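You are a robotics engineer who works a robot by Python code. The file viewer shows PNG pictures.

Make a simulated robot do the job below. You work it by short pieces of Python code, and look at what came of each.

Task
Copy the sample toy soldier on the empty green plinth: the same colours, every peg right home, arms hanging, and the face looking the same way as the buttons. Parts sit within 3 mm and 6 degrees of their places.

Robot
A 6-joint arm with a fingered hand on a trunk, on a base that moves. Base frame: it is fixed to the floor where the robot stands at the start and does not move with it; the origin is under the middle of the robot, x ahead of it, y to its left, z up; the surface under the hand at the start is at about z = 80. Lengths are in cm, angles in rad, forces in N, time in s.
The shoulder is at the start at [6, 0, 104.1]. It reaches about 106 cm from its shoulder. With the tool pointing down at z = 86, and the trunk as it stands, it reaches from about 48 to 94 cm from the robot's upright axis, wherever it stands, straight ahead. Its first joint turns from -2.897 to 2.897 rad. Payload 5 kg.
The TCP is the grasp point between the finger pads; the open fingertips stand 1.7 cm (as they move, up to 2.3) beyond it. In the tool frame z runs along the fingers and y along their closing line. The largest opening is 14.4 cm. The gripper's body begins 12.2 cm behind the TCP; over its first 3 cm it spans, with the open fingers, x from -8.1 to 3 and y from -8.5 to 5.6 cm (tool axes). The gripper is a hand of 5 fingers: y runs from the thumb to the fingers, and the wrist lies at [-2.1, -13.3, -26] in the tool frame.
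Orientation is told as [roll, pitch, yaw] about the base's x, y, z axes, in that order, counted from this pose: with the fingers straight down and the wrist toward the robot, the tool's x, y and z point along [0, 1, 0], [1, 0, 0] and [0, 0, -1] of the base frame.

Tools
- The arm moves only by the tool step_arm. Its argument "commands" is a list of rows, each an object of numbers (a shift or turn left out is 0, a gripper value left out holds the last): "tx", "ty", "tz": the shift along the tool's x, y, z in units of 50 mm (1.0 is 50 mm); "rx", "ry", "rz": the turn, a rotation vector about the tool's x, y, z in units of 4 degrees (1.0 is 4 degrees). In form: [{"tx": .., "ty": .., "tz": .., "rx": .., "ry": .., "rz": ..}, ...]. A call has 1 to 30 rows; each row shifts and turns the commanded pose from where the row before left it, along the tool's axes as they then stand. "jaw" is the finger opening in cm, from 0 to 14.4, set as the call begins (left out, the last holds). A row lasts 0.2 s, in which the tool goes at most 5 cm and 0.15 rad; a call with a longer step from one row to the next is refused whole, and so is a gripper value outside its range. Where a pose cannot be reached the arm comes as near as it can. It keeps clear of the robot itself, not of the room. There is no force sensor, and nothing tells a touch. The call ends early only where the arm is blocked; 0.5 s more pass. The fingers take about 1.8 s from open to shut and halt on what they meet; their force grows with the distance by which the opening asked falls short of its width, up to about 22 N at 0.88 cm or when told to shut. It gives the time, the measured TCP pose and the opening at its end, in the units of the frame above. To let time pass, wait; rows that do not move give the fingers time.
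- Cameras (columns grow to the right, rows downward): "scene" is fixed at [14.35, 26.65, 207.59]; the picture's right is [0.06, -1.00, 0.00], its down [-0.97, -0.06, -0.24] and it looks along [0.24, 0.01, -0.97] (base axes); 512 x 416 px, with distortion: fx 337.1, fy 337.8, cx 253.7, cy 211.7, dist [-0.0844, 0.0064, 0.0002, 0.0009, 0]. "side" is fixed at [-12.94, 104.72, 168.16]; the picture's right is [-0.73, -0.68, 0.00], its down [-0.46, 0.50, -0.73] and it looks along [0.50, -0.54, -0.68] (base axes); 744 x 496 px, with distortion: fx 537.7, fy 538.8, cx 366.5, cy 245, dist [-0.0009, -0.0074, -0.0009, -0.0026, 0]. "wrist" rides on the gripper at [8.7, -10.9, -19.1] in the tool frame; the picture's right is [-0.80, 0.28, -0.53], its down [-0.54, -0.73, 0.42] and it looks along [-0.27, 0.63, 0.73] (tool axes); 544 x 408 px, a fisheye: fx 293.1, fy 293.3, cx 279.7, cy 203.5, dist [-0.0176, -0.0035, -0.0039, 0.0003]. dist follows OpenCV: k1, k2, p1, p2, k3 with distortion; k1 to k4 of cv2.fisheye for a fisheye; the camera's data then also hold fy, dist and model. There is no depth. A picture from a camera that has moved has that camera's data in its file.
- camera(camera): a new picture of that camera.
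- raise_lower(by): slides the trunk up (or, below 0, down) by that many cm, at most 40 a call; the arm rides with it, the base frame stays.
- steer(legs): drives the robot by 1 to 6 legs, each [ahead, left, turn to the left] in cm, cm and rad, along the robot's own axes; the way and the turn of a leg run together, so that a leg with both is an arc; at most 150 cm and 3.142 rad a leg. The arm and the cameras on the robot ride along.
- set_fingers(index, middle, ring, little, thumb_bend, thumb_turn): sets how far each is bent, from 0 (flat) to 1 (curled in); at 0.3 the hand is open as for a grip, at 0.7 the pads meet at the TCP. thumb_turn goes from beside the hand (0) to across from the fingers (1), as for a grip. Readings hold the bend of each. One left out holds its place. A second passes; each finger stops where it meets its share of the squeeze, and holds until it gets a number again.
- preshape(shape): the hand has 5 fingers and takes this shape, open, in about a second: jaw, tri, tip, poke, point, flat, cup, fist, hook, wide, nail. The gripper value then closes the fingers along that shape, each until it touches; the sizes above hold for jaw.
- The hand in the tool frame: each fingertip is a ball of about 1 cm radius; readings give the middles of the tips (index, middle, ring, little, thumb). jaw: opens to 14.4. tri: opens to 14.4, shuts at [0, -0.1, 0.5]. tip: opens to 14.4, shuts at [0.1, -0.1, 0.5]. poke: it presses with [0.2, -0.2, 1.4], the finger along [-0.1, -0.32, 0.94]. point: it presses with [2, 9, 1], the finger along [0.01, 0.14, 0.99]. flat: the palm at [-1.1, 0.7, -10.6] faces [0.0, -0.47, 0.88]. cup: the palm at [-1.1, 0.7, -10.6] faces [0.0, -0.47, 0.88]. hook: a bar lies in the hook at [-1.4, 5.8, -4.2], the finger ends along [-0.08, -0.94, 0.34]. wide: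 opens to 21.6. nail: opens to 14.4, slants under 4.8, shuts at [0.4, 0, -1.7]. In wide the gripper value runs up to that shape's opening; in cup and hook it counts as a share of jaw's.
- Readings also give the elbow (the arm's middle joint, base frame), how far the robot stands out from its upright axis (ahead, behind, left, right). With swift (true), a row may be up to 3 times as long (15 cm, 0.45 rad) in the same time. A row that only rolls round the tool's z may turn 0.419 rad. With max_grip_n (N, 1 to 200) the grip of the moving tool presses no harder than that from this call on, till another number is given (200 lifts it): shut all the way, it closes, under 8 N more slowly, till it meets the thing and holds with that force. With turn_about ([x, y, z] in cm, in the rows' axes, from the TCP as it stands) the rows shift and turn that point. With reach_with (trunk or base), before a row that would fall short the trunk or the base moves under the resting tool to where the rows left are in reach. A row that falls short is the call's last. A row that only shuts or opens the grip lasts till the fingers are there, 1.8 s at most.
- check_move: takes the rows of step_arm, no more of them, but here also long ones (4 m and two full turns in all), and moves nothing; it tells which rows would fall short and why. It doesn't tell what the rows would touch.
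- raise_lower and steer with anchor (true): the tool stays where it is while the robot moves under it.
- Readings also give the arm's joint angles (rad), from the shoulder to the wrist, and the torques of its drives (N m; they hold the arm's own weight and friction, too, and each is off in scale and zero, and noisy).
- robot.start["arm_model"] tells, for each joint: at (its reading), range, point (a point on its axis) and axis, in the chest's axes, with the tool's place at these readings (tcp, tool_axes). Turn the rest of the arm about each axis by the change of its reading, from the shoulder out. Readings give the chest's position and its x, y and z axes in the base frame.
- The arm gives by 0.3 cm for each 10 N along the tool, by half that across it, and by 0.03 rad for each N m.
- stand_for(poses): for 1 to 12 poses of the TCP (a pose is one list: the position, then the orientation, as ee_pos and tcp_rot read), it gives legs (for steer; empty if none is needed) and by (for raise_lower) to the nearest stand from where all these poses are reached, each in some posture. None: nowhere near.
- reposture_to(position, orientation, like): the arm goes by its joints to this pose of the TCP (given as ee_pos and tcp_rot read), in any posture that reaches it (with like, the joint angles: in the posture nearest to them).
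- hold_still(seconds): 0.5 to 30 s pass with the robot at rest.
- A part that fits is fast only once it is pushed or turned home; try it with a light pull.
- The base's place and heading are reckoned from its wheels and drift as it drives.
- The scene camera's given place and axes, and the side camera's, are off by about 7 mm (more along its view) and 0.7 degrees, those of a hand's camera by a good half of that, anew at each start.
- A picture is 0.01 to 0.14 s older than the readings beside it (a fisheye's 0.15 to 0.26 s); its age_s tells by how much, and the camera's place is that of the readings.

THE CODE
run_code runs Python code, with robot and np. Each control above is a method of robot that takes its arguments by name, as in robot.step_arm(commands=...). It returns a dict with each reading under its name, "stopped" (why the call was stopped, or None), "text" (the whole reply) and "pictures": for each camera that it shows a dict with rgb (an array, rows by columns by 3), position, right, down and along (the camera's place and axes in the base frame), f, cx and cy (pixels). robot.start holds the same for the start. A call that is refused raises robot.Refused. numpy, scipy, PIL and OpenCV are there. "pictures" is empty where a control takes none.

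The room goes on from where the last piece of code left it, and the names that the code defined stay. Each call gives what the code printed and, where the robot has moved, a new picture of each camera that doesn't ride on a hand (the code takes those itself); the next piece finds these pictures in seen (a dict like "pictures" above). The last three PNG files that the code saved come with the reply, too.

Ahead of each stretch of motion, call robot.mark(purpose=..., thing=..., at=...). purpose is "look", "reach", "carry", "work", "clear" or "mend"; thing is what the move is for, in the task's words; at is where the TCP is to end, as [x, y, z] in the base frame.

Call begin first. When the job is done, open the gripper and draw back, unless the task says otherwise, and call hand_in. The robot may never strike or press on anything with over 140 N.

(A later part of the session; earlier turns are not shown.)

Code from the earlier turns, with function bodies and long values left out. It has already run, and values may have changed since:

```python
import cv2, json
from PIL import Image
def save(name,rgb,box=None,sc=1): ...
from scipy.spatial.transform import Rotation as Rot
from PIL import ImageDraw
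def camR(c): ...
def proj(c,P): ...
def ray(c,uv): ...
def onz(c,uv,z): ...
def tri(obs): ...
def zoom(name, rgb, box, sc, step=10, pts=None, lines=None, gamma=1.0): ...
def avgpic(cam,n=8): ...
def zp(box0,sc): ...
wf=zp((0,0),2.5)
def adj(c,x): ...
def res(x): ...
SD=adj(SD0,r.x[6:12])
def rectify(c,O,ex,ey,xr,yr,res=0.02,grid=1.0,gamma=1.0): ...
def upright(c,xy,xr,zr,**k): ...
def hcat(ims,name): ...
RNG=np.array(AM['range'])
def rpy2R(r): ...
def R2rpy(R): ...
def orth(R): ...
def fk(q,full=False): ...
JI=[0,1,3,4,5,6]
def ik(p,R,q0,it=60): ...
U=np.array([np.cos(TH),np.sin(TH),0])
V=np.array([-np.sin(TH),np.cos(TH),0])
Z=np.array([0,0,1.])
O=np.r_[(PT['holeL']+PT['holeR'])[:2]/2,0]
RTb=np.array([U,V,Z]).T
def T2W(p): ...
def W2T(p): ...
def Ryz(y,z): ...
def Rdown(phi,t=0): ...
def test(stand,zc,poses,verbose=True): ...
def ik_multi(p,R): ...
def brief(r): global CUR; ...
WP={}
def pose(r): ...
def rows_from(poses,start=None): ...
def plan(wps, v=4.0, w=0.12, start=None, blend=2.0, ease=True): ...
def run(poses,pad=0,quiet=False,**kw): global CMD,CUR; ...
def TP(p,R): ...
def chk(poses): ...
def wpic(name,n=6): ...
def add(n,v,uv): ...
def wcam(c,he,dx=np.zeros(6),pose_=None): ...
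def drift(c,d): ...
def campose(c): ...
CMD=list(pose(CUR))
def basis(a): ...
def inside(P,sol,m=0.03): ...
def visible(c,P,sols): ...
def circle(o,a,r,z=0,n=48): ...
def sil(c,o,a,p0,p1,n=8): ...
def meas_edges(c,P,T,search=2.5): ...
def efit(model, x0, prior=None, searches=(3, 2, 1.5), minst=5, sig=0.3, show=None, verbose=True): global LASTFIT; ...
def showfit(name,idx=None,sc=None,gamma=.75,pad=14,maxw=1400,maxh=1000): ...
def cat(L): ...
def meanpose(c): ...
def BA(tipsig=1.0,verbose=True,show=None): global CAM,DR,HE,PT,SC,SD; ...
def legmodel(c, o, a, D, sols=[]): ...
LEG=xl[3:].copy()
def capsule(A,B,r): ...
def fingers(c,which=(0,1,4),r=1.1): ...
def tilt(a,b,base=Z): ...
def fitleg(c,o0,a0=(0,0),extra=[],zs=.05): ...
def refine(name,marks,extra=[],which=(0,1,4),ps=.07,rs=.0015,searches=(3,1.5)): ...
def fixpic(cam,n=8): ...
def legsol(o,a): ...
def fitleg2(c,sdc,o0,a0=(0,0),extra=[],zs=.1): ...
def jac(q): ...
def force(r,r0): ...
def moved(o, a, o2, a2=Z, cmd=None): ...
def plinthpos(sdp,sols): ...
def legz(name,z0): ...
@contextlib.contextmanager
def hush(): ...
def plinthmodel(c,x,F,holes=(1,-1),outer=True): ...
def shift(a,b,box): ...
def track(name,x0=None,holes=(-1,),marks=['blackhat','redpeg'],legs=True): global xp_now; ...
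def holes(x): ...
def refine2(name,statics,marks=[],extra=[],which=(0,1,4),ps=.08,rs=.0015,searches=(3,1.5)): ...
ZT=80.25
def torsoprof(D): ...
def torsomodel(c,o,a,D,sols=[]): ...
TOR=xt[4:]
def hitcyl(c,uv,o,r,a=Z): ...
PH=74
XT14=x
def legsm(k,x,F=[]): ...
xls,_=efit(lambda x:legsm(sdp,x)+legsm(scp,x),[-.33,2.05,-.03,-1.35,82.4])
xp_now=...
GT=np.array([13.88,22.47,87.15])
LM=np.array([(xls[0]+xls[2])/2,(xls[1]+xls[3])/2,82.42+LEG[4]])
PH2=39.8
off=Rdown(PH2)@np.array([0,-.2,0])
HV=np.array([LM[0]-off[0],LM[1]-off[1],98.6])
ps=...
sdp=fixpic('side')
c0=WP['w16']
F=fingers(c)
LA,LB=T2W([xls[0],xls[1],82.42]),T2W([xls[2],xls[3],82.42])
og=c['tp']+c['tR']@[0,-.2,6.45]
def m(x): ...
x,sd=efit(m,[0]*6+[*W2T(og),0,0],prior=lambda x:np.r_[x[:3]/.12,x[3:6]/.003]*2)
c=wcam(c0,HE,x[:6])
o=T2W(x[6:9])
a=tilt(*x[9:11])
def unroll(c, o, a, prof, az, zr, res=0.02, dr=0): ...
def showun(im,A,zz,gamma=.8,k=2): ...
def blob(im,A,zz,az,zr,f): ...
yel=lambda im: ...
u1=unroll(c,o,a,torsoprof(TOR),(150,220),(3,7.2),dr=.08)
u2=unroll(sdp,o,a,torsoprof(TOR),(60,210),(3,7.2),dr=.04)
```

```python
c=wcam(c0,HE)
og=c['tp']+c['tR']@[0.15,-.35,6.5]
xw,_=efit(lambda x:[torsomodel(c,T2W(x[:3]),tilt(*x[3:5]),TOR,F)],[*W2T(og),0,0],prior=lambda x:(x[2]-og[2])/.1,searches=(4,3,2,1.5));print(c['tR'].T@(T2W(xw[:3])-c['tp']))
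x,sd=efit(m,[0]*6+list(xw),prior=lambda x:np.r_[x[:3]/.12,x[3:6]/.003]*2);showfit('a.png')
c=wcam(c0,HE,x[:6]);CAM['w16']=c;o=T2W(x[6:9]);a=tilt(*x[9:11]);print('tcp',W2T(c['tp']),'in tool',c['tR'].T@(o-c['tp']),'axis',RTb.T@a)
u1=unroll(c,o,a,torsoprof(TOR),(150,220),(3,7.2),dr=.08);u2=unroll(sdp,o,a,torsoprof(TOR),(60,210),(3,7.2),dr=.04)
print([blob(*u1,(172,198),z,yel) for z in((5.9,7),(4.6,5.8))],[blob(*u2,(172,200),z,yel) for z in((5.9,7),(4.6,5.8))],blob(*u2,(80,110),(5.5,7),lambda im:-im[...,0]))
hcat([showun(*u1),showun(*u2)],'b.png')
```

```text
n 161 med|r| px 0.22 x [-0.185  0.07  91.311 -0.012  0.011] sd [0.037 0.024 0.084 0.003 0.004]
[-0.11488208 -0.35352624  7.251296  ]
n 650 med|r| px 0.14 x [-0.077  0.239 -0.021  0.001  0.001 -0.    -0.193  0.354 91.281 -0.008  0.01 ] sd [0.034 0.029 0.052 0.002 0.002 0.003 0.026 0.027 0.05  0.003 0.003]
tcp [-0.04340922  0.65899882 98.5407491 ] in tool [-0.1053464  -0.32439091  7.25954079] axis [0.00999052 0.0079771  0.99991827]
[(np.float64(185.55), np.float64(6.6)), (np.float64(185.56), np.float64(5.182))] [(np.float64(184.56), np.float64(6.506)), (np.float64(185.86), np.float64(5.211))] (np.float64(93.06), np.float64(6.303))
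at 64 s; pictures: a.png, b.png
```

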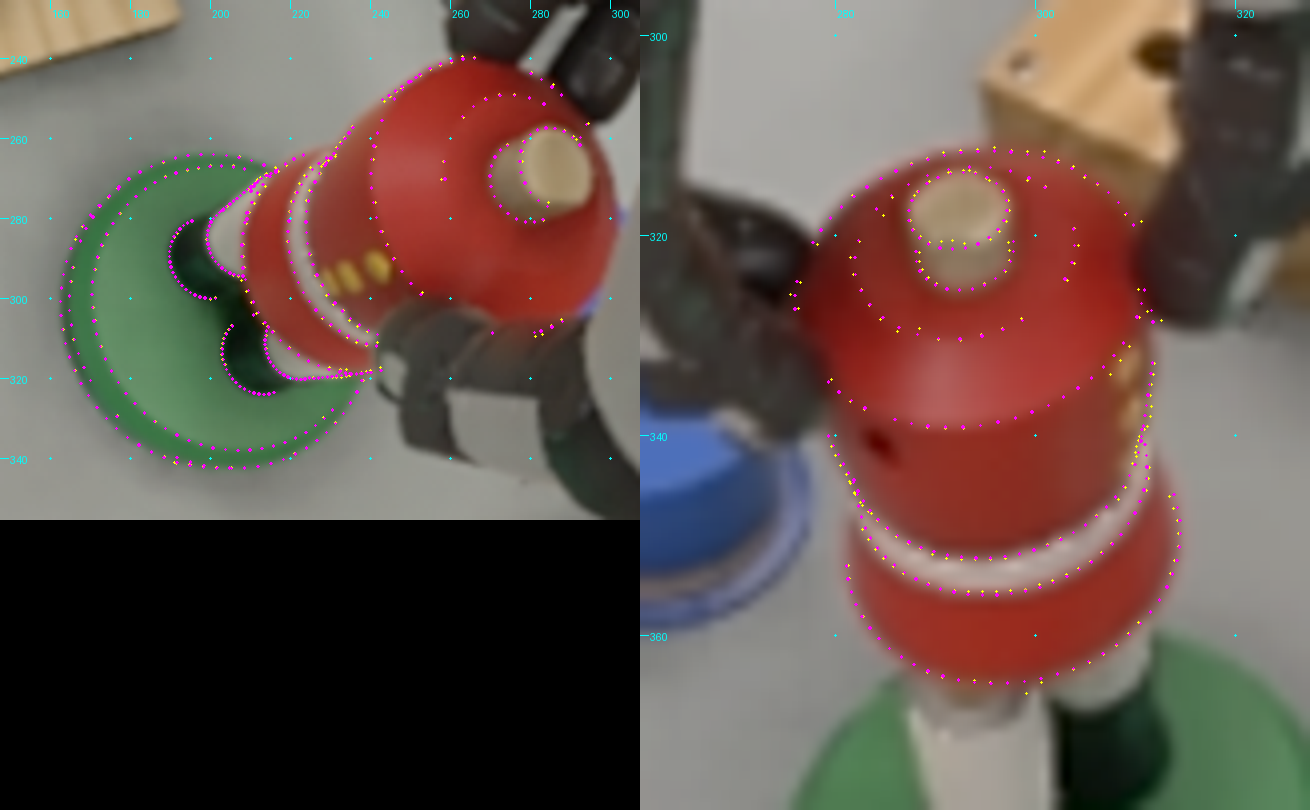

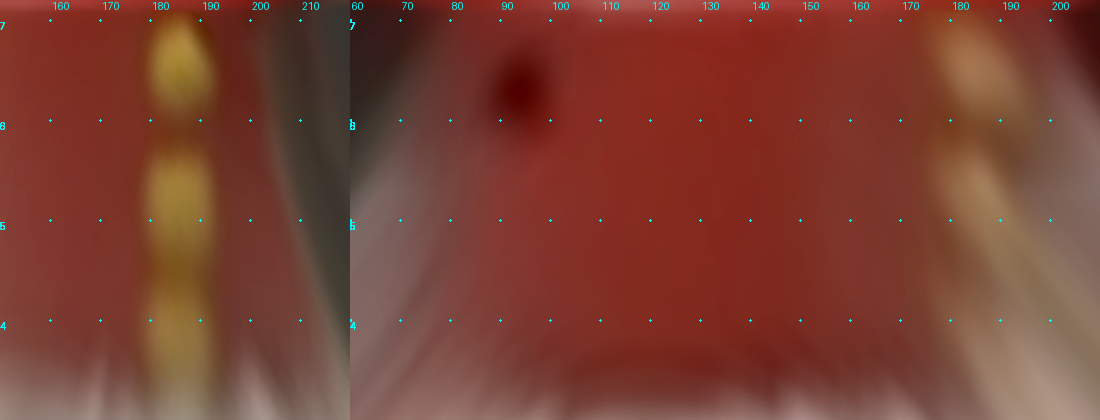

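```python
free=CUR
HOME=moved(o,a,T2W(LM))
robot.mark(purpose='work',thing='red body',at=[float(x) for x in HOME[0]])
r=run(plan([(HOME[0]+1.5*Z,HOME[1]),(HOME[0]-.1*Z,HOME[1])],v=.45,blend=0,ease=False));force(r,free)
def fitstack(name,x0,legs=True):
    global sdp
    sdp=fixpic('side');c0=WP[name];meanpose(c0);c=wcam(c0,HE);F=fingers(c)
    xs,_=efit(lambda x:[torsomodel(sdp,T2W(x[:3]),tilt(*x[3:5]),TOR,F)],x0,prior=lambda x:np.r_[(x[:2]-x0[:2])/.1,x[3:]/.02],searches=(3,2,1.5))
    def m(x):
        c=wcam(c0,HE,x[:6]);o=T2W(x[6:9]);a=tilt(*x[9:11]);ts=(o,a,torsoprof(TOR));L=[ts,legsol(LA,Z),legsol(LB,Z)];p=np.r_[x[11:13],xp_now[2:]]
        return [plinthmodel(c,p,F+L,holes=()),plinthmodel(sdp,p,F+L,holes=()),torsomodel(c,o,a,TOR,F),torsomodel(sdp,o,a,TOR,F)]
    x,sd=efit(m,[-.05,.15,0,0,0,0]+list(xs)+list(xp_now[:2]),prior=lambda x:np.r_[x[:3]/.12,x[3:6]/.003]*2)
    c=wcam(c0,HE,x[:6]);CAM[name]=c;o=T2W(x[6:9]);a=tilt(*x[9:11]);print('tcp',W2T(c['tp']).round(2),'torso',x[6:9].round(2),'axis',(RTb.T@a).round(3),'in tool',(c['tR'].T@(o-c['tp'])).round(2),'plinth',x[11:].round(2))
    return c,o,a
wpic('w17');c,o,a=fitstack('w17',np.r_[LM,0,0]);showfit('a.png')
```

```text
t 65.4 stop None pos [34.27, 72.25, 96.76] T [-0.07  0.53 96.76] rot [-0.01, -0.014, 0.923] open 4.79
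  q [-0.628, 0.003, 0.0, 1.883, 0.106, 0.737, -0.674] tau [-0.1, -16.74, 0.0, -13.39, 0.64, -1.32, 0.21] chest [-14.34, 34.1, 96.29]
  bend [0.58, 0.57, 1.0, 1.0, 0.55, 1.0] tips [[1.23, 3.2, 0.68], [-1.3, 3.42, 0.54], [-3.51, -0.67, -9.3], [-5.18, -0.72, -10.01], [0.0, -3.76, 0.4]]
  rows 5 meas-cmd T [0.02 0.15 0.19] rot [-0.0067 -0.0072  0.0083]
  dtau [-0.38  3.91  3.73 -0.1   0.41 -0.03] push T [ 0.8  1.7 -7.4]
n 236 med|r| px 0.14 x [-0.179  0.378 89.546  0.005  0.001] sd [0.098 0.106 0.206 0.005 0.005]
n 648 med|r| px 0.13 x [ 0.022  0.127 -0.036 -0.004  0.002 -0.    -0.206  0.327 89.508 -0.     0.009 -0.165  0.363] sd [0.045 0.064 0.066 0.004 0.003 0.003 0.043 0.046 0.099 0.004 0.004 0.017 0.018]
tcp [-0.1   0.59 96.8 ] torso [-0.21  0.33 89.51] axis [0.009 0.    1.   ] in tool [-0.07 -0.33  7.29] plinth [-0.16  0.36]
at 65 s; pictures: scene, side, a.png
```

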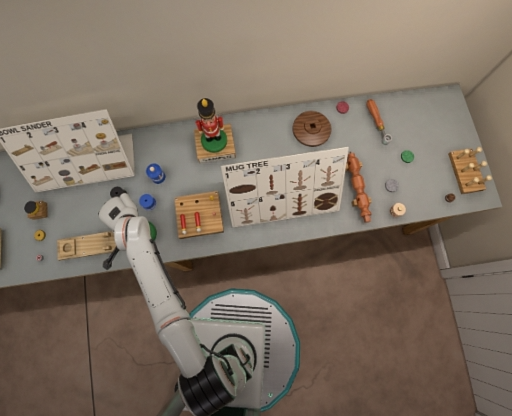

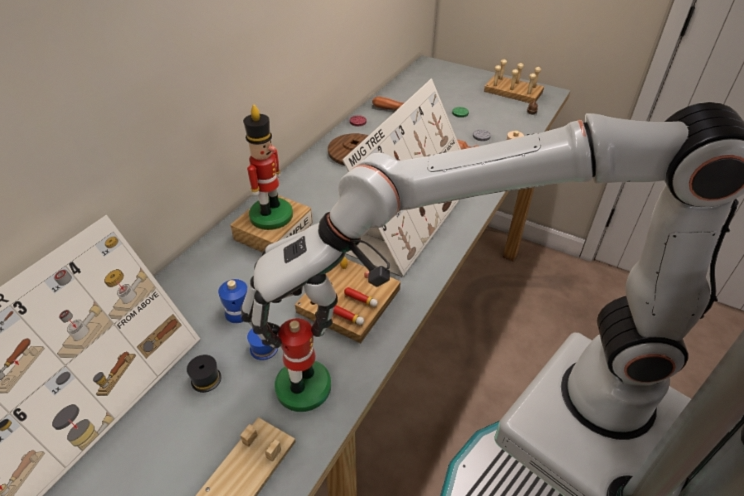

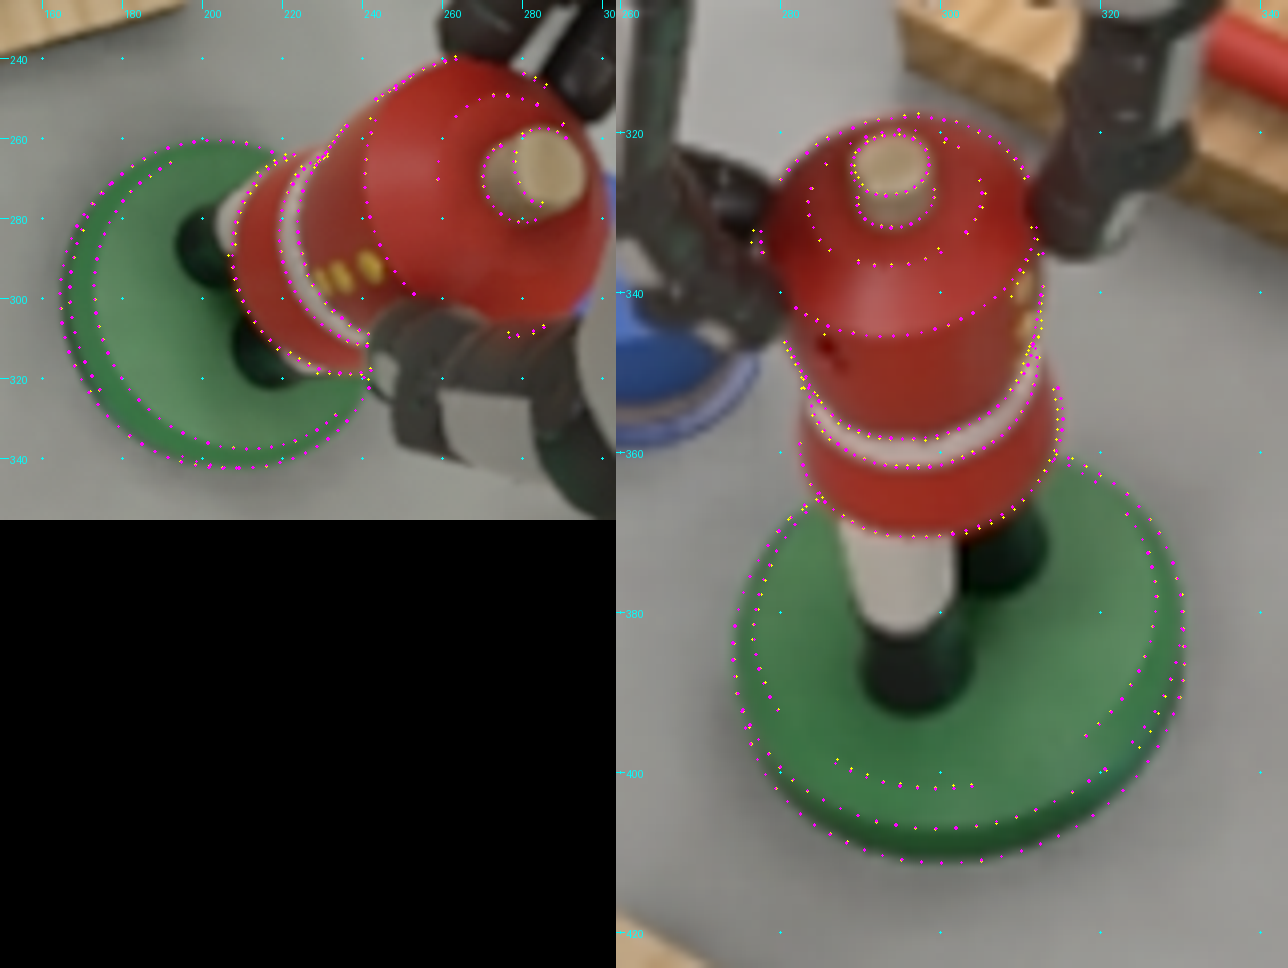

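```python
def hatprof(D):
    rb,zb,r0,z0,z1,rt,zt=D;return [(rb,0),(rb,zb),(r0,zb+.001),(r0,z1),(rt,zt)]
def hatmodel(c,o,a,D,sols=[],hole=True):
    rb,zb,r0,z0,z1,rt,zt=D
    L=[circle(o,a,rb,0,n=64),circle(o,a,r0+.02,z0,n=64),circle(o,a,r0+.02,z1,n=64),circle(o,a,rt,zt,n=64),sil(c,o,a,(r0,z1+.2),(rt,zt),10)]
    if hole:L.append(circle(o,a,.39,zt,n=16))
    return (c,*cat(L),[(o,a,hatprof(D))]+sols)
x0=np.array([16.65,8.38,2.8,.25,2.42,.4,.9,2.69,4.07])
xh,_=efit(lambda x:[hatmodel(CAM[v],T2W([x[0],x[1],ZT]),Z,x[2:]) for v in('w2','w3','w4','w6','w10','w12','w13','sd')],x0,prior=lambda x:(x-x0)/.2,searches=(2,1.5));HAT=xh[2:];showfit('c.png',idx=[2,3,6],maxw=1400)
so=np.array([31.85,-32.05])
def m(x):
    o=T2W([x[0],x[1],0]);ts=(o+x[3]*Z,Z,torsoprof(TOR));hs=(o+x[4]*Z,Z,hatprof(HAT));hd=(o+(x[3]+7.96)*Z,Z,[(2.4,0),(2.4,4)])
    arms=[capsule(o+k*3.85*V+(x[3]+6.5)*Z,o+k*3.85*V+(x[3])*Z,1.05) for k in(1,-1)];lg=[legsol(o+k*1.7*V+x[2]*Z,Z) for k in(1,-1)]
    L=[]
    for v in('w0','w1','sd'):
        c=CAM[v];L+=[plinthmodel(c,[x[0],x[1],x[2],0],[ts,hs]+lg+arms,holes=()),torsomodel(c,o+x[3]*Z,Z,TOR,[hs,hd]+arms),hatmodel(c,o+x[4]*Z,Z,HAT,hole=False)]
    return L
xs,_=efit(m,[31.85,-32.05,87.4,94.5,106.6],searches=(3,2,1.5));showfit('a.png');print('sample: body over plinth %.2f, hat over body %.2f'%(xs[3]-xs[2],xs[4]-xs[3]),' mine',W2T(o)[2]-xp_now[2])
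```

```text
n 1561 med|r| px 0.17 x [16.639  8.382  2.79   0.25   2.47   0.569  1.229  2.67   4.103] sd [0.008 0.005 0.009 0.4   0.01  0.026 0.022 0.006 0.012]
n 1207 med|r| px 0.18 x [ 31.755 -31.982  87.445  94.582 106.948] sd [0.015 0.009 0.021 0.015 0.012]
sample: body over plinth 7.14, hat over body 12.37  mine 7.1662265424184
at 65 s; pictures: c.png, a.png
```

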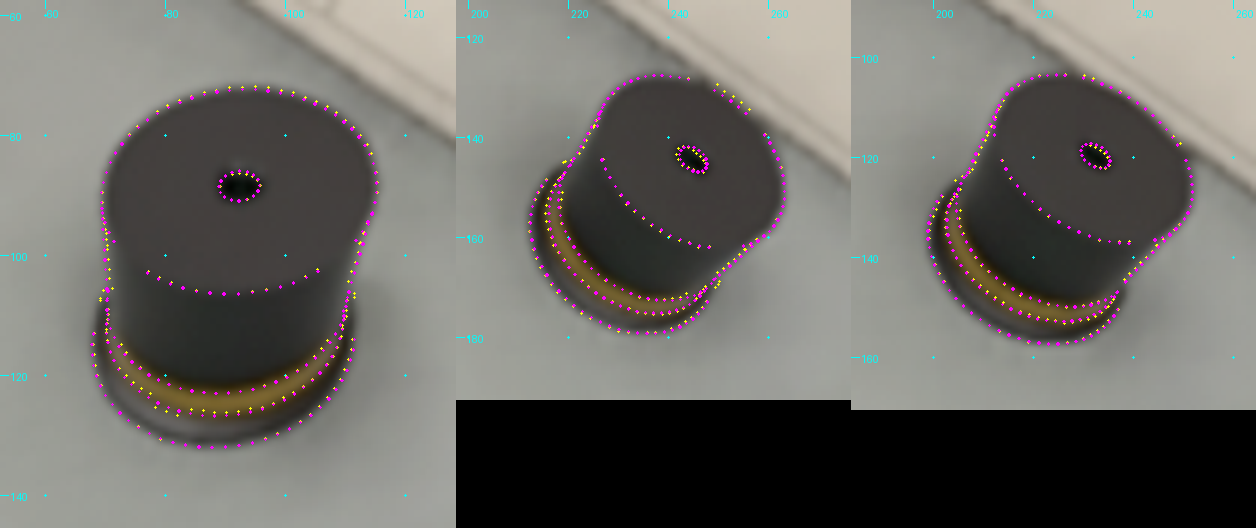

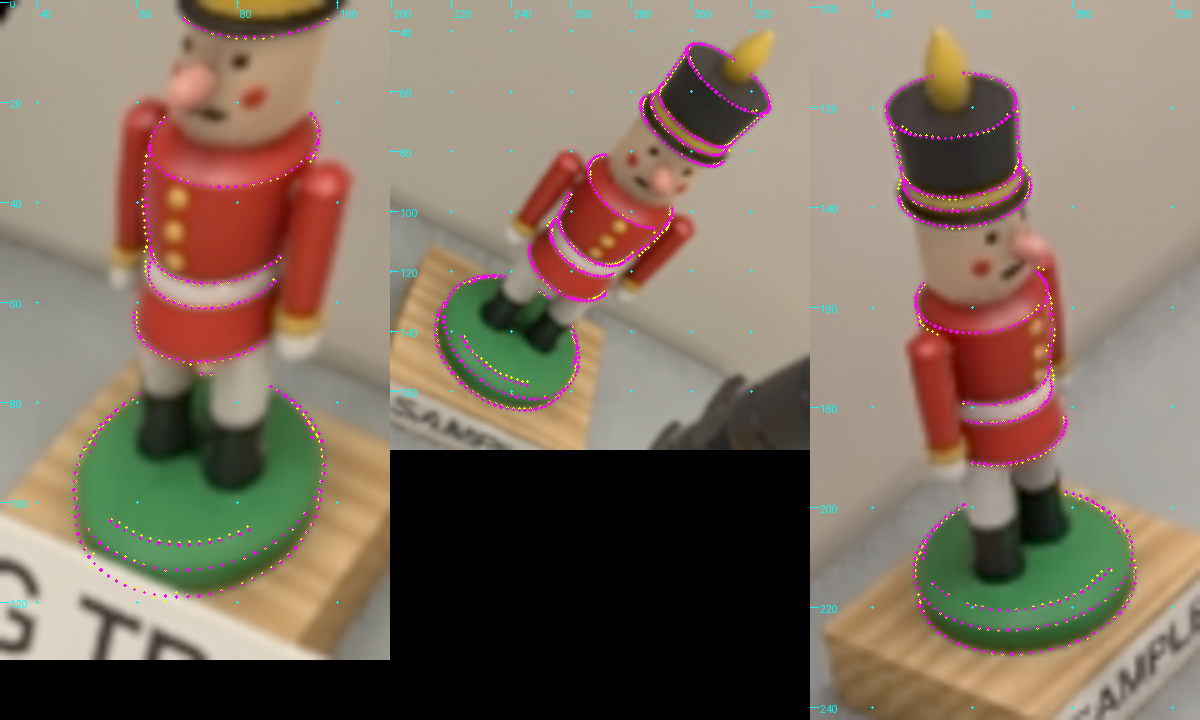

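```python
r=run([(HOME[0]-.35*Z,HOME[1]),(HOME[0]-.6*Z,HOME[1])],pad=1);force(r,free)
wpic('w18');c,o,a=fitstack('w18',np.r_[LM[:2],89.5,0,0]);sdA=sdp
slip=7.29-(c['tR'].T@(o-c['tp']))[2];print('slip',slip)
r=run(plan([(HOME[0]+(.65-slip)*Z,HOME[1])],v=.45,ease=False));force(r,free)
wpic('w19');c,o,a=fitstack('w19',np.r_[LM[:2],89.9,0,0])
hcat([zoom(None,p['rgb'],(265,305,335,420),8,step=10,gamma=.7) for p in(sdA,sdp)],'a.png')
print('boot',shift(sdA['rgb'],sdp['rgb'],(286,376,306,396)),'belt',shift(sdA['rgb'],sdp['rgb'],(285,350,308,366)),'plinth',shift(sdA['rgb'],sdp['rgb'],(275,396,330,416)))
```

```text
t 66.1 stop None pos [34.31, 72.28, 96.72] T [-0.03  0.55 96.72] rot [-0.01, -0.016, 0.923] open 4.78
  q [-0.628, 0.007, 0.0, 1.883, 0.108, 0.733, -0.674] tau [0.08, -12.62, 0.03, -10.73, 0.13, -0.84, 0.09] chest [-14.41, 34.09, 96.17]
  bend [0.58, 0.57, 1.0, 1.0, 0.55, 1.0] tips [[1.23, 3.2, 0.68], [-1.35, 3.2, 0.47], [-3.51, -0.67, -9.3], [-5.18, -0.72, -10.01], [0.0, -3.76, 0.4]]
  rows 3 meas-cmd T [0.06 0.17 0.65] rot [-0.0054 -0.0087  0.0083]
  dtau [-0.2   8.03  6.39 -0.61  0.89 -0.15] push T [  0.9   1.  -13.5]
n 236 med|r| px 0.15 x [-0.172  0.431 89.598  0.004  0.002] sd [0.103 0.114 0.218 0.005 0.005]
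n 657 med|r| px 0.13 x [-0.012  0.177 -0.04  -0.001  0.002  0.    -0.14   0.316 89.436  0.001  0.009 -0.161  0.367] sd [0.044 0.05  0.067 0.003 0.003 0.003 0.036 0.039 0.081 0.004 0.004 0.017 0.018]
tcp [-0.06  0.58 96.72] torso [-0.14  0.32 89.44] axis [ 0.009 -0.001  1.   ] in tool [-0.09 -0.33  7.28] plinth [-0.16  0.37]
slip 0.007984732815993212
t 67.2 stop None pos [34.29, 72.19, 97.14] T [-0.07  0.47 97.14] rot [-0.008, -0.01, 0.924] open 4.74
  q [-0.628, 0.003, 0.0, 1.871, 0.096, 0.754, -0.674] tau [0.33, -20.35, 0.11, -16.83, 0.65, -1.66, 0.26] chest [-14.44, 34.29, 96.16]
  bend [0.58, 0.57, 1.0, 1.0, 0.55, 1.0] tips [[1.23, 3.2, 0.68], [-1.3, 3.37, 0.48], [-3.51, -0.67, -9.3], [-5.18, -0.72, -10.01], [0.0, -3.76, 0.4]]
  rows 3 meas-cmd T [ 0.02  0.08 -0.17] rot [-0.0077 -0.0028  0.0094]
  dtau [ 0.05  0.3   0.29 -0.09  0.07  0.02] push T [-0.2 -0.2 -0.5]
n 233 med|r| px 0.17 x [-0.19   0.331 89.868  0.001  0.003] sd [0.101 0.107 0.21  0.005 0.006]
n 651 med|r| px 0.14 x [-0.031  0.088 -0.104 -0.002  0.001  0.    -0.171  0.219 89.739 -0.005  0.01  -0.162  0.364] sd [0.047 0.065 0.073 0.004 0.002 0.003 0.044 0.047 0.105 0.004 0.004 0.017 0.018]
tcp [-0.06  0.52 97.04] torso [-0.17  0.22 89.74] axis [0.01  0.005 1.   ] in tool [-0.1  -0.34  7.3 ] plinth [-0.16  0.36]
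boot (array([ 0.2 , -0.21], dtype=float32), 0.992) belt (array([ 0.18, -1.39], dtype=float32), 0.963) plinth (array([ 0.03, -0.02], dtype=float32), 0.999)
at 67 s; pictures: scene, side, a.png
```

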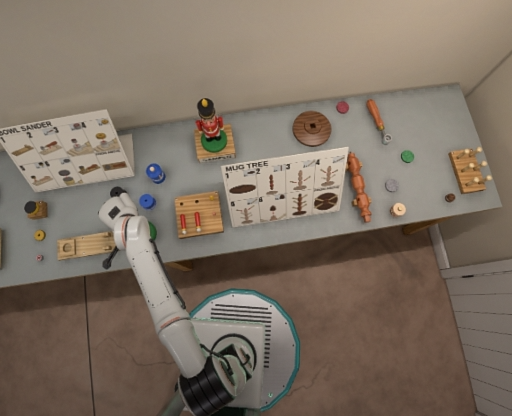

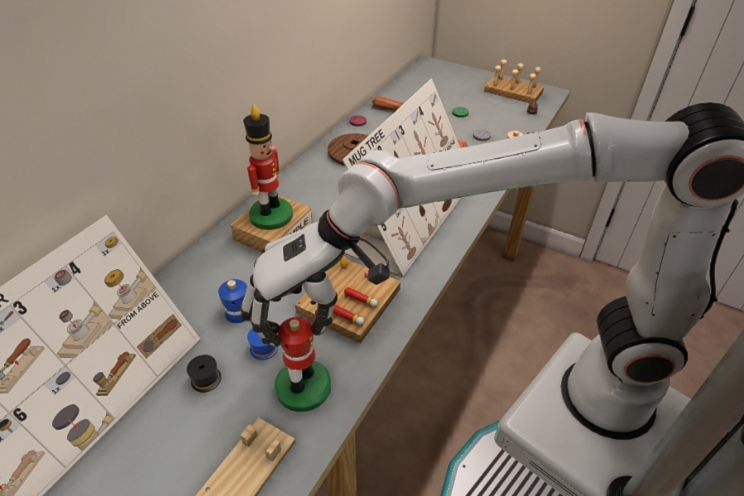

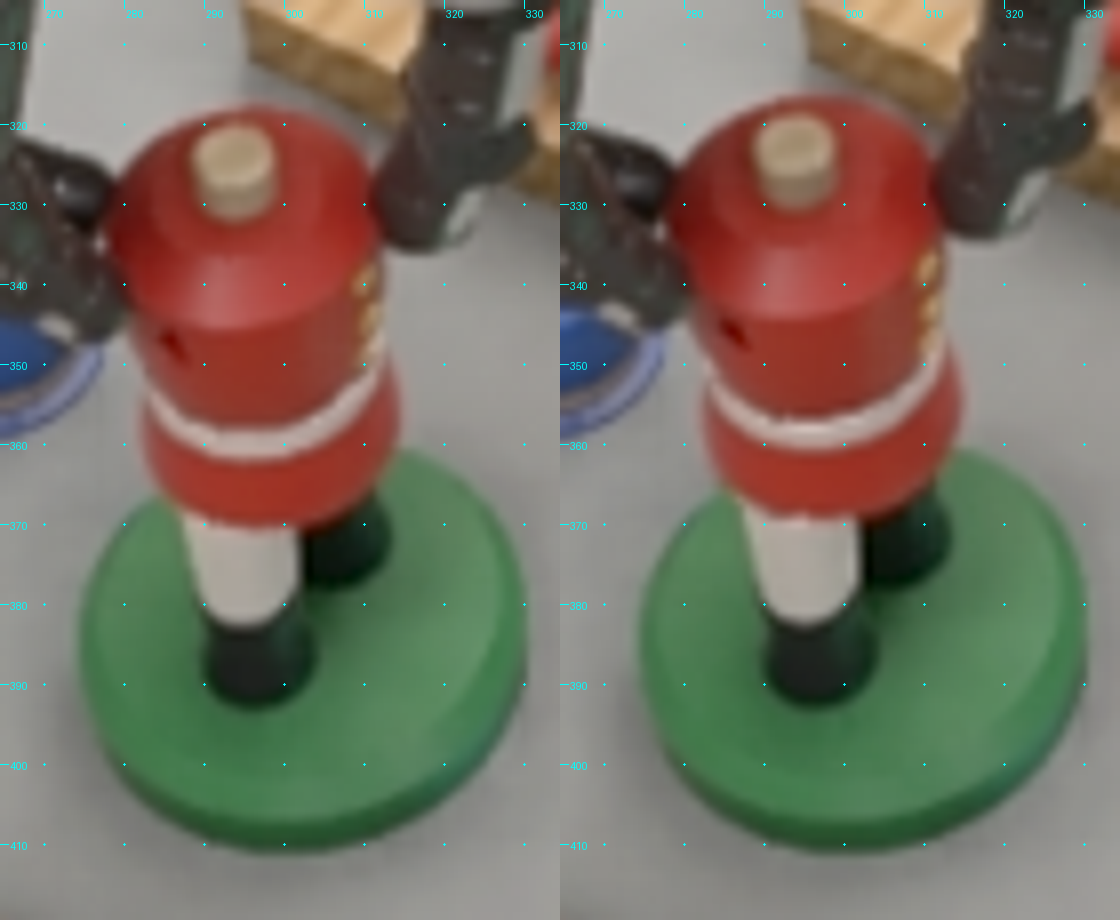

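```python
r=run(plan([(HOME[0]-.15*Z,HOME[1])],v=.4,ease=False),quiet=True);force(r,free)
def headprof(D): r,h,rp,zq=D;return [(r,0),(r,h),(rp,h+.001),(rp,zq)]
def headmodel(c,o,a,D,sols=[]):
    r,h,rp,zq=D
    return (c,*cat([circle(o,a,r,0,n=64),circle(o,a,r,h,n=64),circle(o,a,rp,zq,n=24),circle(o,a,rp,h+.002,n=24),sil(c,o,a,(r,.2),(r,h-.2),10)]),[(o,a,headprof(D))]+sols)
x0=np.array([-6.73,-98.3,80.1,2.4,4.4,.78,5.4])
xhd,_=efit(lambda x:[headmodel(CAM[v],T2W(x[:3]),Z,x[3:]) for v in('w0','w1','sd','sc')],x0,prior=lambda x:(x-x0)/.3,searches=(2,1.5));showfit('a.png');HEAD=xhd[3:]
oh=T2W(xhd[:3]);u1=unroll(SD,oh,Z,headprof(HEAD),(30,170),(0,4.3));u2=unroll(CAM['w0'],oh,Z,headprof(HEAD),(30,170),(0,4.3))
hcat([showun(*u1),showun(*u2)],'b.png')
scp=fixpic('scene')
rectify(scp,O+[0,0,83],-V,U,(70,112),(-20,22),res=.045,grid=5).save('c.png')
```

```text
rows 2 meas-cmd T [0.07 0.17 0.2 ] rot [-0.005  -0.0045  0.0094]
  dtau [ 0.69  3.84  3.03 -0.4   0.37 -0.16] push T [ 0.5 -0.4 -6.2]
n 608 med|r| px 0.20 x [ -6.752 -98.376  80.232   2.393   4.224   0.743   5.372] sd [0.015 0.05  0.055 0.014 0.051 0.027 0.064]
at 68 s; pictures: scene, side, a.png, b.png, c.png
```

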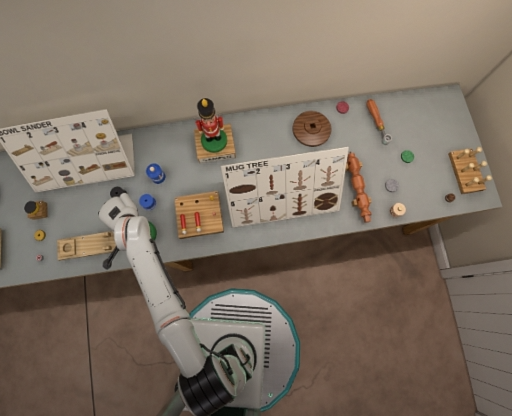

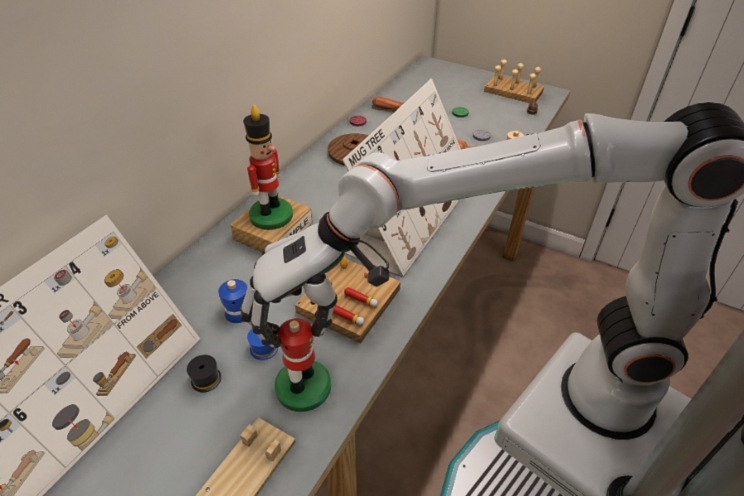

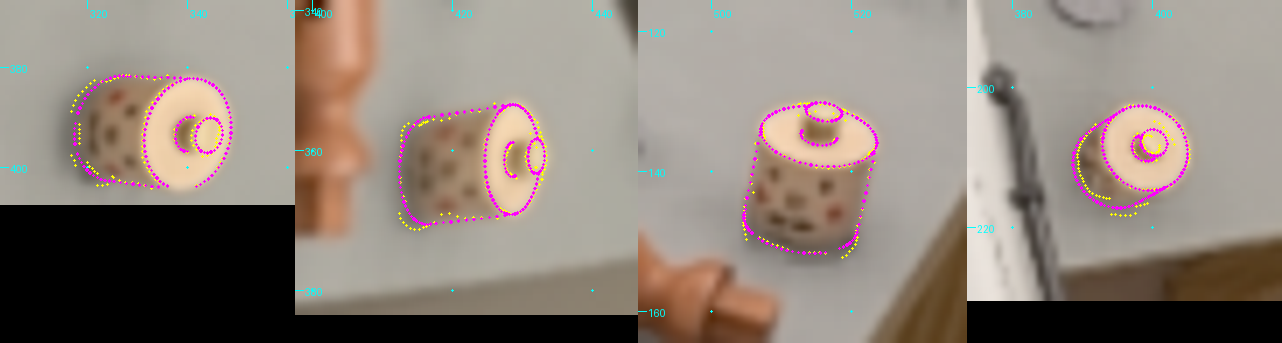

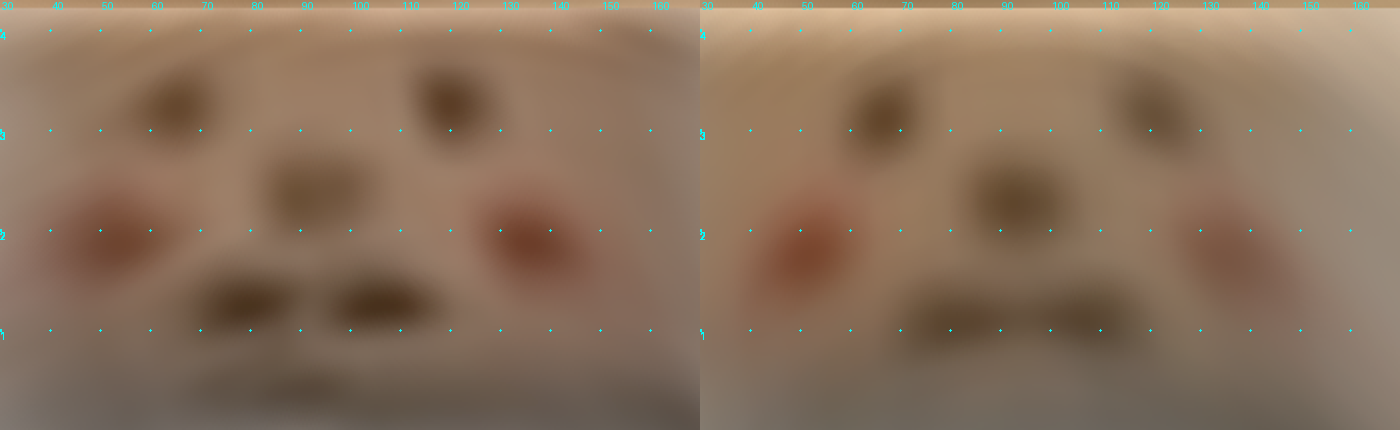

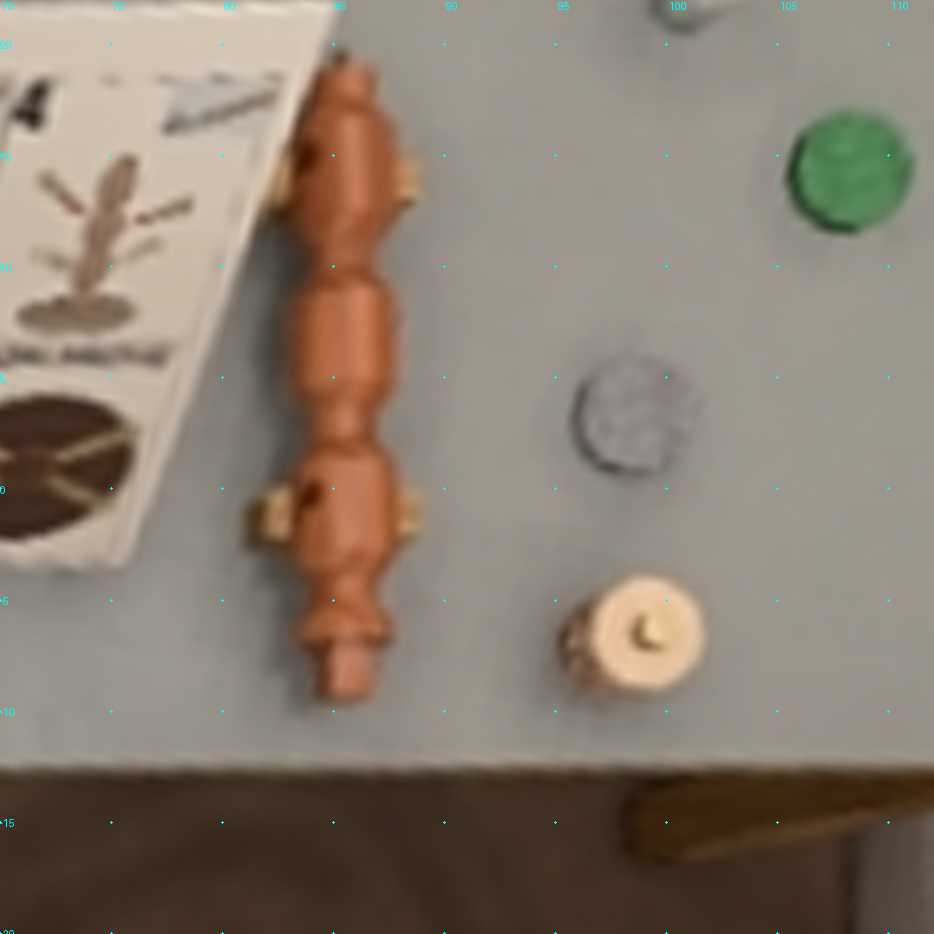

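```python
def sim(ps,verbose=True,q0=None):
    q=np.array(CUR['joint angles'] if q0 is None else q0);ch=np.array(CUR['chest position']);Rh=Rot.from_rotvec([0,0,-.002]).as_matrix();Q=[q.copy()];E=[]
    for p,R in ps:
        q,e=ik(Rh@(p-ch),Rh@R,q,40);Q.append(q.copy());E.append(e)
    Q=np.array(Q)
    if verbose: print('end q',Q[-1][JI].round(2),'max step',np.abs(np.diff(Q,axis=0)).max(0)[JI].round(2),'min|q6| %.2f'%np.abs(Q[:,5]).min(),'err %.4f'%max(E),'LIM' if((Q<RNG[:,0]-1e-3)|(Q>RNG[:,1]+1e-3)).any() else '')
    return Q
robot.mark(purpose='clear',thing='red body',at=[float(x) for x in HOME[0]+7*Z])
r=run([(HOME[0]+.15*Z,HOME[1])],quiet=True)
r=run([tuple(CMD)],jaw=7.6,quiet=True)
PHH=-55;GH=np.array([-6.75,-98.38,83.9])
robot.mark(purpose='reach',thing='head',at=[float(x) for x in T2W(GH)])
p0=W2T(CMD[0])
ps=plan([TP([p0[0],p0[1],103.5],Rdown(38)),TP([-10,-30,104],Rdown(3)),TP([-10,-80,103],Rdown(-42)),TP([GH[0],GH[1],95],Rdown(PHH)),TP([GH[0],GH[1],89.5],Rdown(PHH))],v=4.9,w=.14,blend=3)
print(len(ps));sim(ps);chk(ps)
r=run(ps)
c=wpic('w20');save('a.png',c['rgb'],None,2.5)
```

```text
rows 1 meas-cmd T [ 0.05  0.06 -0.14] rot [-0.005  -0.0045  0.0094]
  rows 1 meas-cmd T [ 0.05  0.05 -0.14] rot [-0.0072 -0.005   0.0083]
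25
end q [ 0.85  0.84  0.85 -0.16  0.94 -0.39] max step [0.13 0.15 0.2  0.08 0.1  0.07] min|q6| 0.74 err 0.0000 
every row is in reach
fingertips at the last pose, as now bent (base frame): [[54.3, -27.9, 88.9], [52.6, -29.7, 88.9], [46.7, -27.5, 97.5], [45.5, -28.6, 98.3], [46.1, -22.3, 89.1]]
t 76.3 stop None pos [49.88, -25.69, 89.33] T [ -6.2  -98.45  89.33] rot [-0.001, -0.002, -0.733] open 7.56
  q [0.838, 0.84, 0.0, 0.862, -0.152, 0.927, -0.398] tau [0.5, -37.48, 0.07, -16.69, 0.28, -1.99, 0.22] chest [-14.3, 34.0, 96.2]
  bend [0.49, 0.49, 0.95, 0.96, 0.49, 1.0] tips [[1.34, 4.87, 0.71], [-1.12, 4.81, 0.61], [-3.44, -1.05, -7.86], [-5.11, -1.2, -8.76], [0.1, -5.0, 0.4]]
  rows 25 meas-cmd T [ 0.55 -0.07 -0.17] rot [-0.0022 -0.0003  0.007 ]
at 76 s; pictures: scene, side, a.png
```

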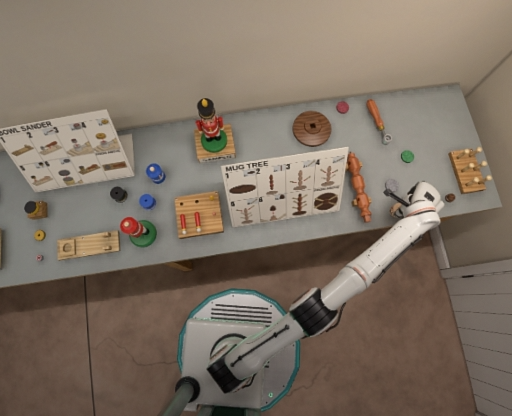

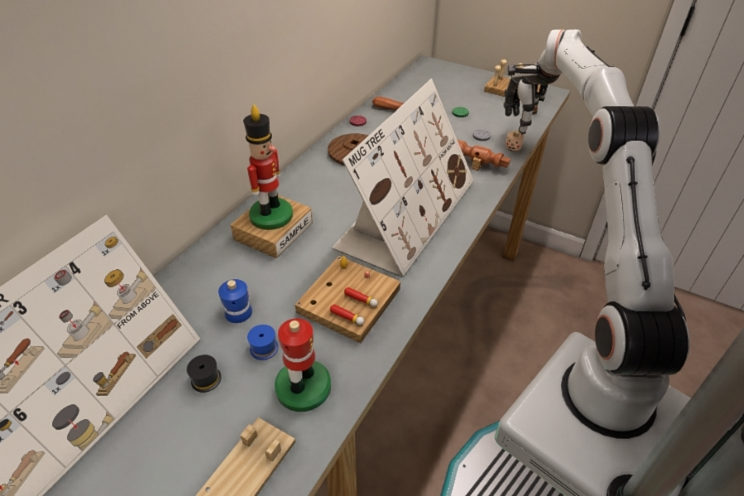

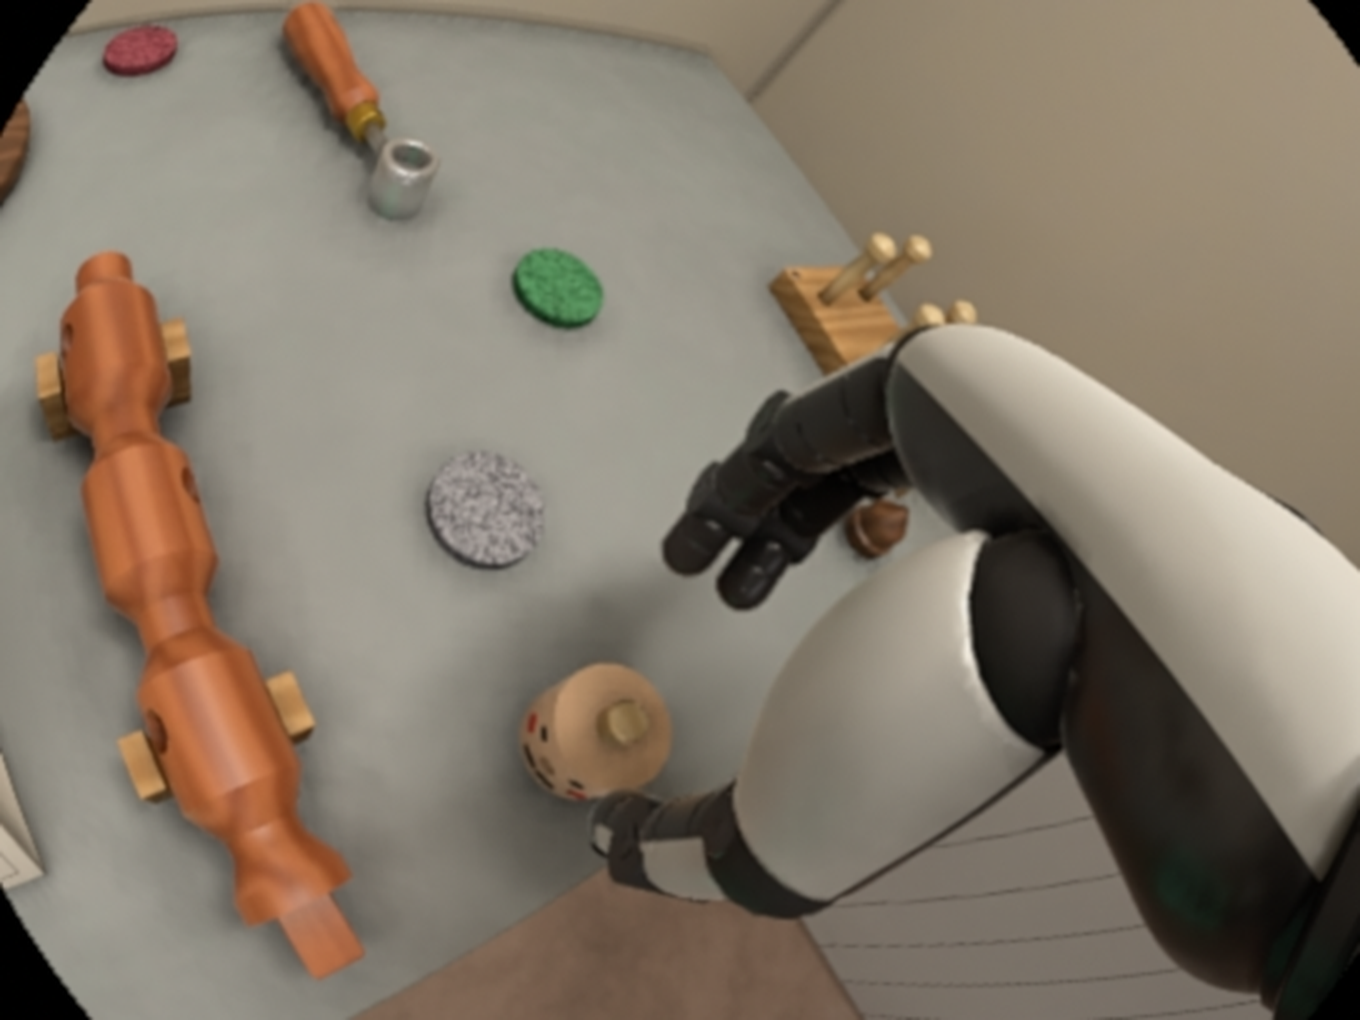

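```python
E=Rot.from_rotvec(RTb@[-.002,-.001,.006]).as_matrix()
pc0=T2W([4,-8,93])
CMD=[pc0+E@(CMD[0]-pc0),E@CMD[1]];print('new meas-cmd',(RTb.T@(np.array(CUR['ee_pos'])-CMD[0])).round(2))
c0=WP['w20'];meanpose(c0);c=wcam(c0,HE);F=fingers(c);print(W2T(c['tp']))
def headtop(c,o,a,D,sols=[]):
    r,h,rp,zq=D
    return (c,*cat([circle(o,a,r,h,n=64),circle(o,a,rp,zq,n=24),circle(o,a,rp,h+.002,n=24),sil(c,o,a,(r,1.2),(r,h-.2),10)]),[(o,a,headprof(D))]+sols)
g=W2T(onz(c,wf(612,729),84.45));print(g)
x,_=efit(lambda x:[headtop(c,T2W([x[0],x[1],80.23]),Z,[x[2],4.22,x[3],x[4]],F)],[g[0],g[1],2.4,.78,5.3],searches=(3,2,1.5));showfit('a.png');XH=x
u1=unroll(c,T2W([x[0],x[1],80.23]),Z,headprof([x[2],4.22,x[3],x[4]]),(30,170),(0,4.3));showun(*u1).save('b.png')
sdp=fixpic('side');scp=fixpic('scene');SDT,SCT=sdp,scp
def m(x):
    o=T2W(x[:3]);a=tilt(*x[3:5]);return [torsomodel(k,o,a,TOR,[]) for k in(sdp,scp)]
xT,_=efit(m,[-.18,.34,89.5,0,0]);showfit('c.png')
```

```text
new meas-cmd [ 0.   -0.   -0.34]
[ -6.14339706 -98.4003316   89.37248458]
[ -6.75202649 -97.83440773  84.45      ]
n 96 med|r| px 0.12 x [ -6.718 -97.999   2.424   0.793   5.3  ] sd [0.013 0.017 0.012 0.018 0.057]
n 504 med|r| px 0.17 x [-0.169  0.371 89.519  0.008  0.007] sd [0.031 0.029 0.031 0.004 0.005]
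at 76 s; pictures: a.png, b.png, c.png
```

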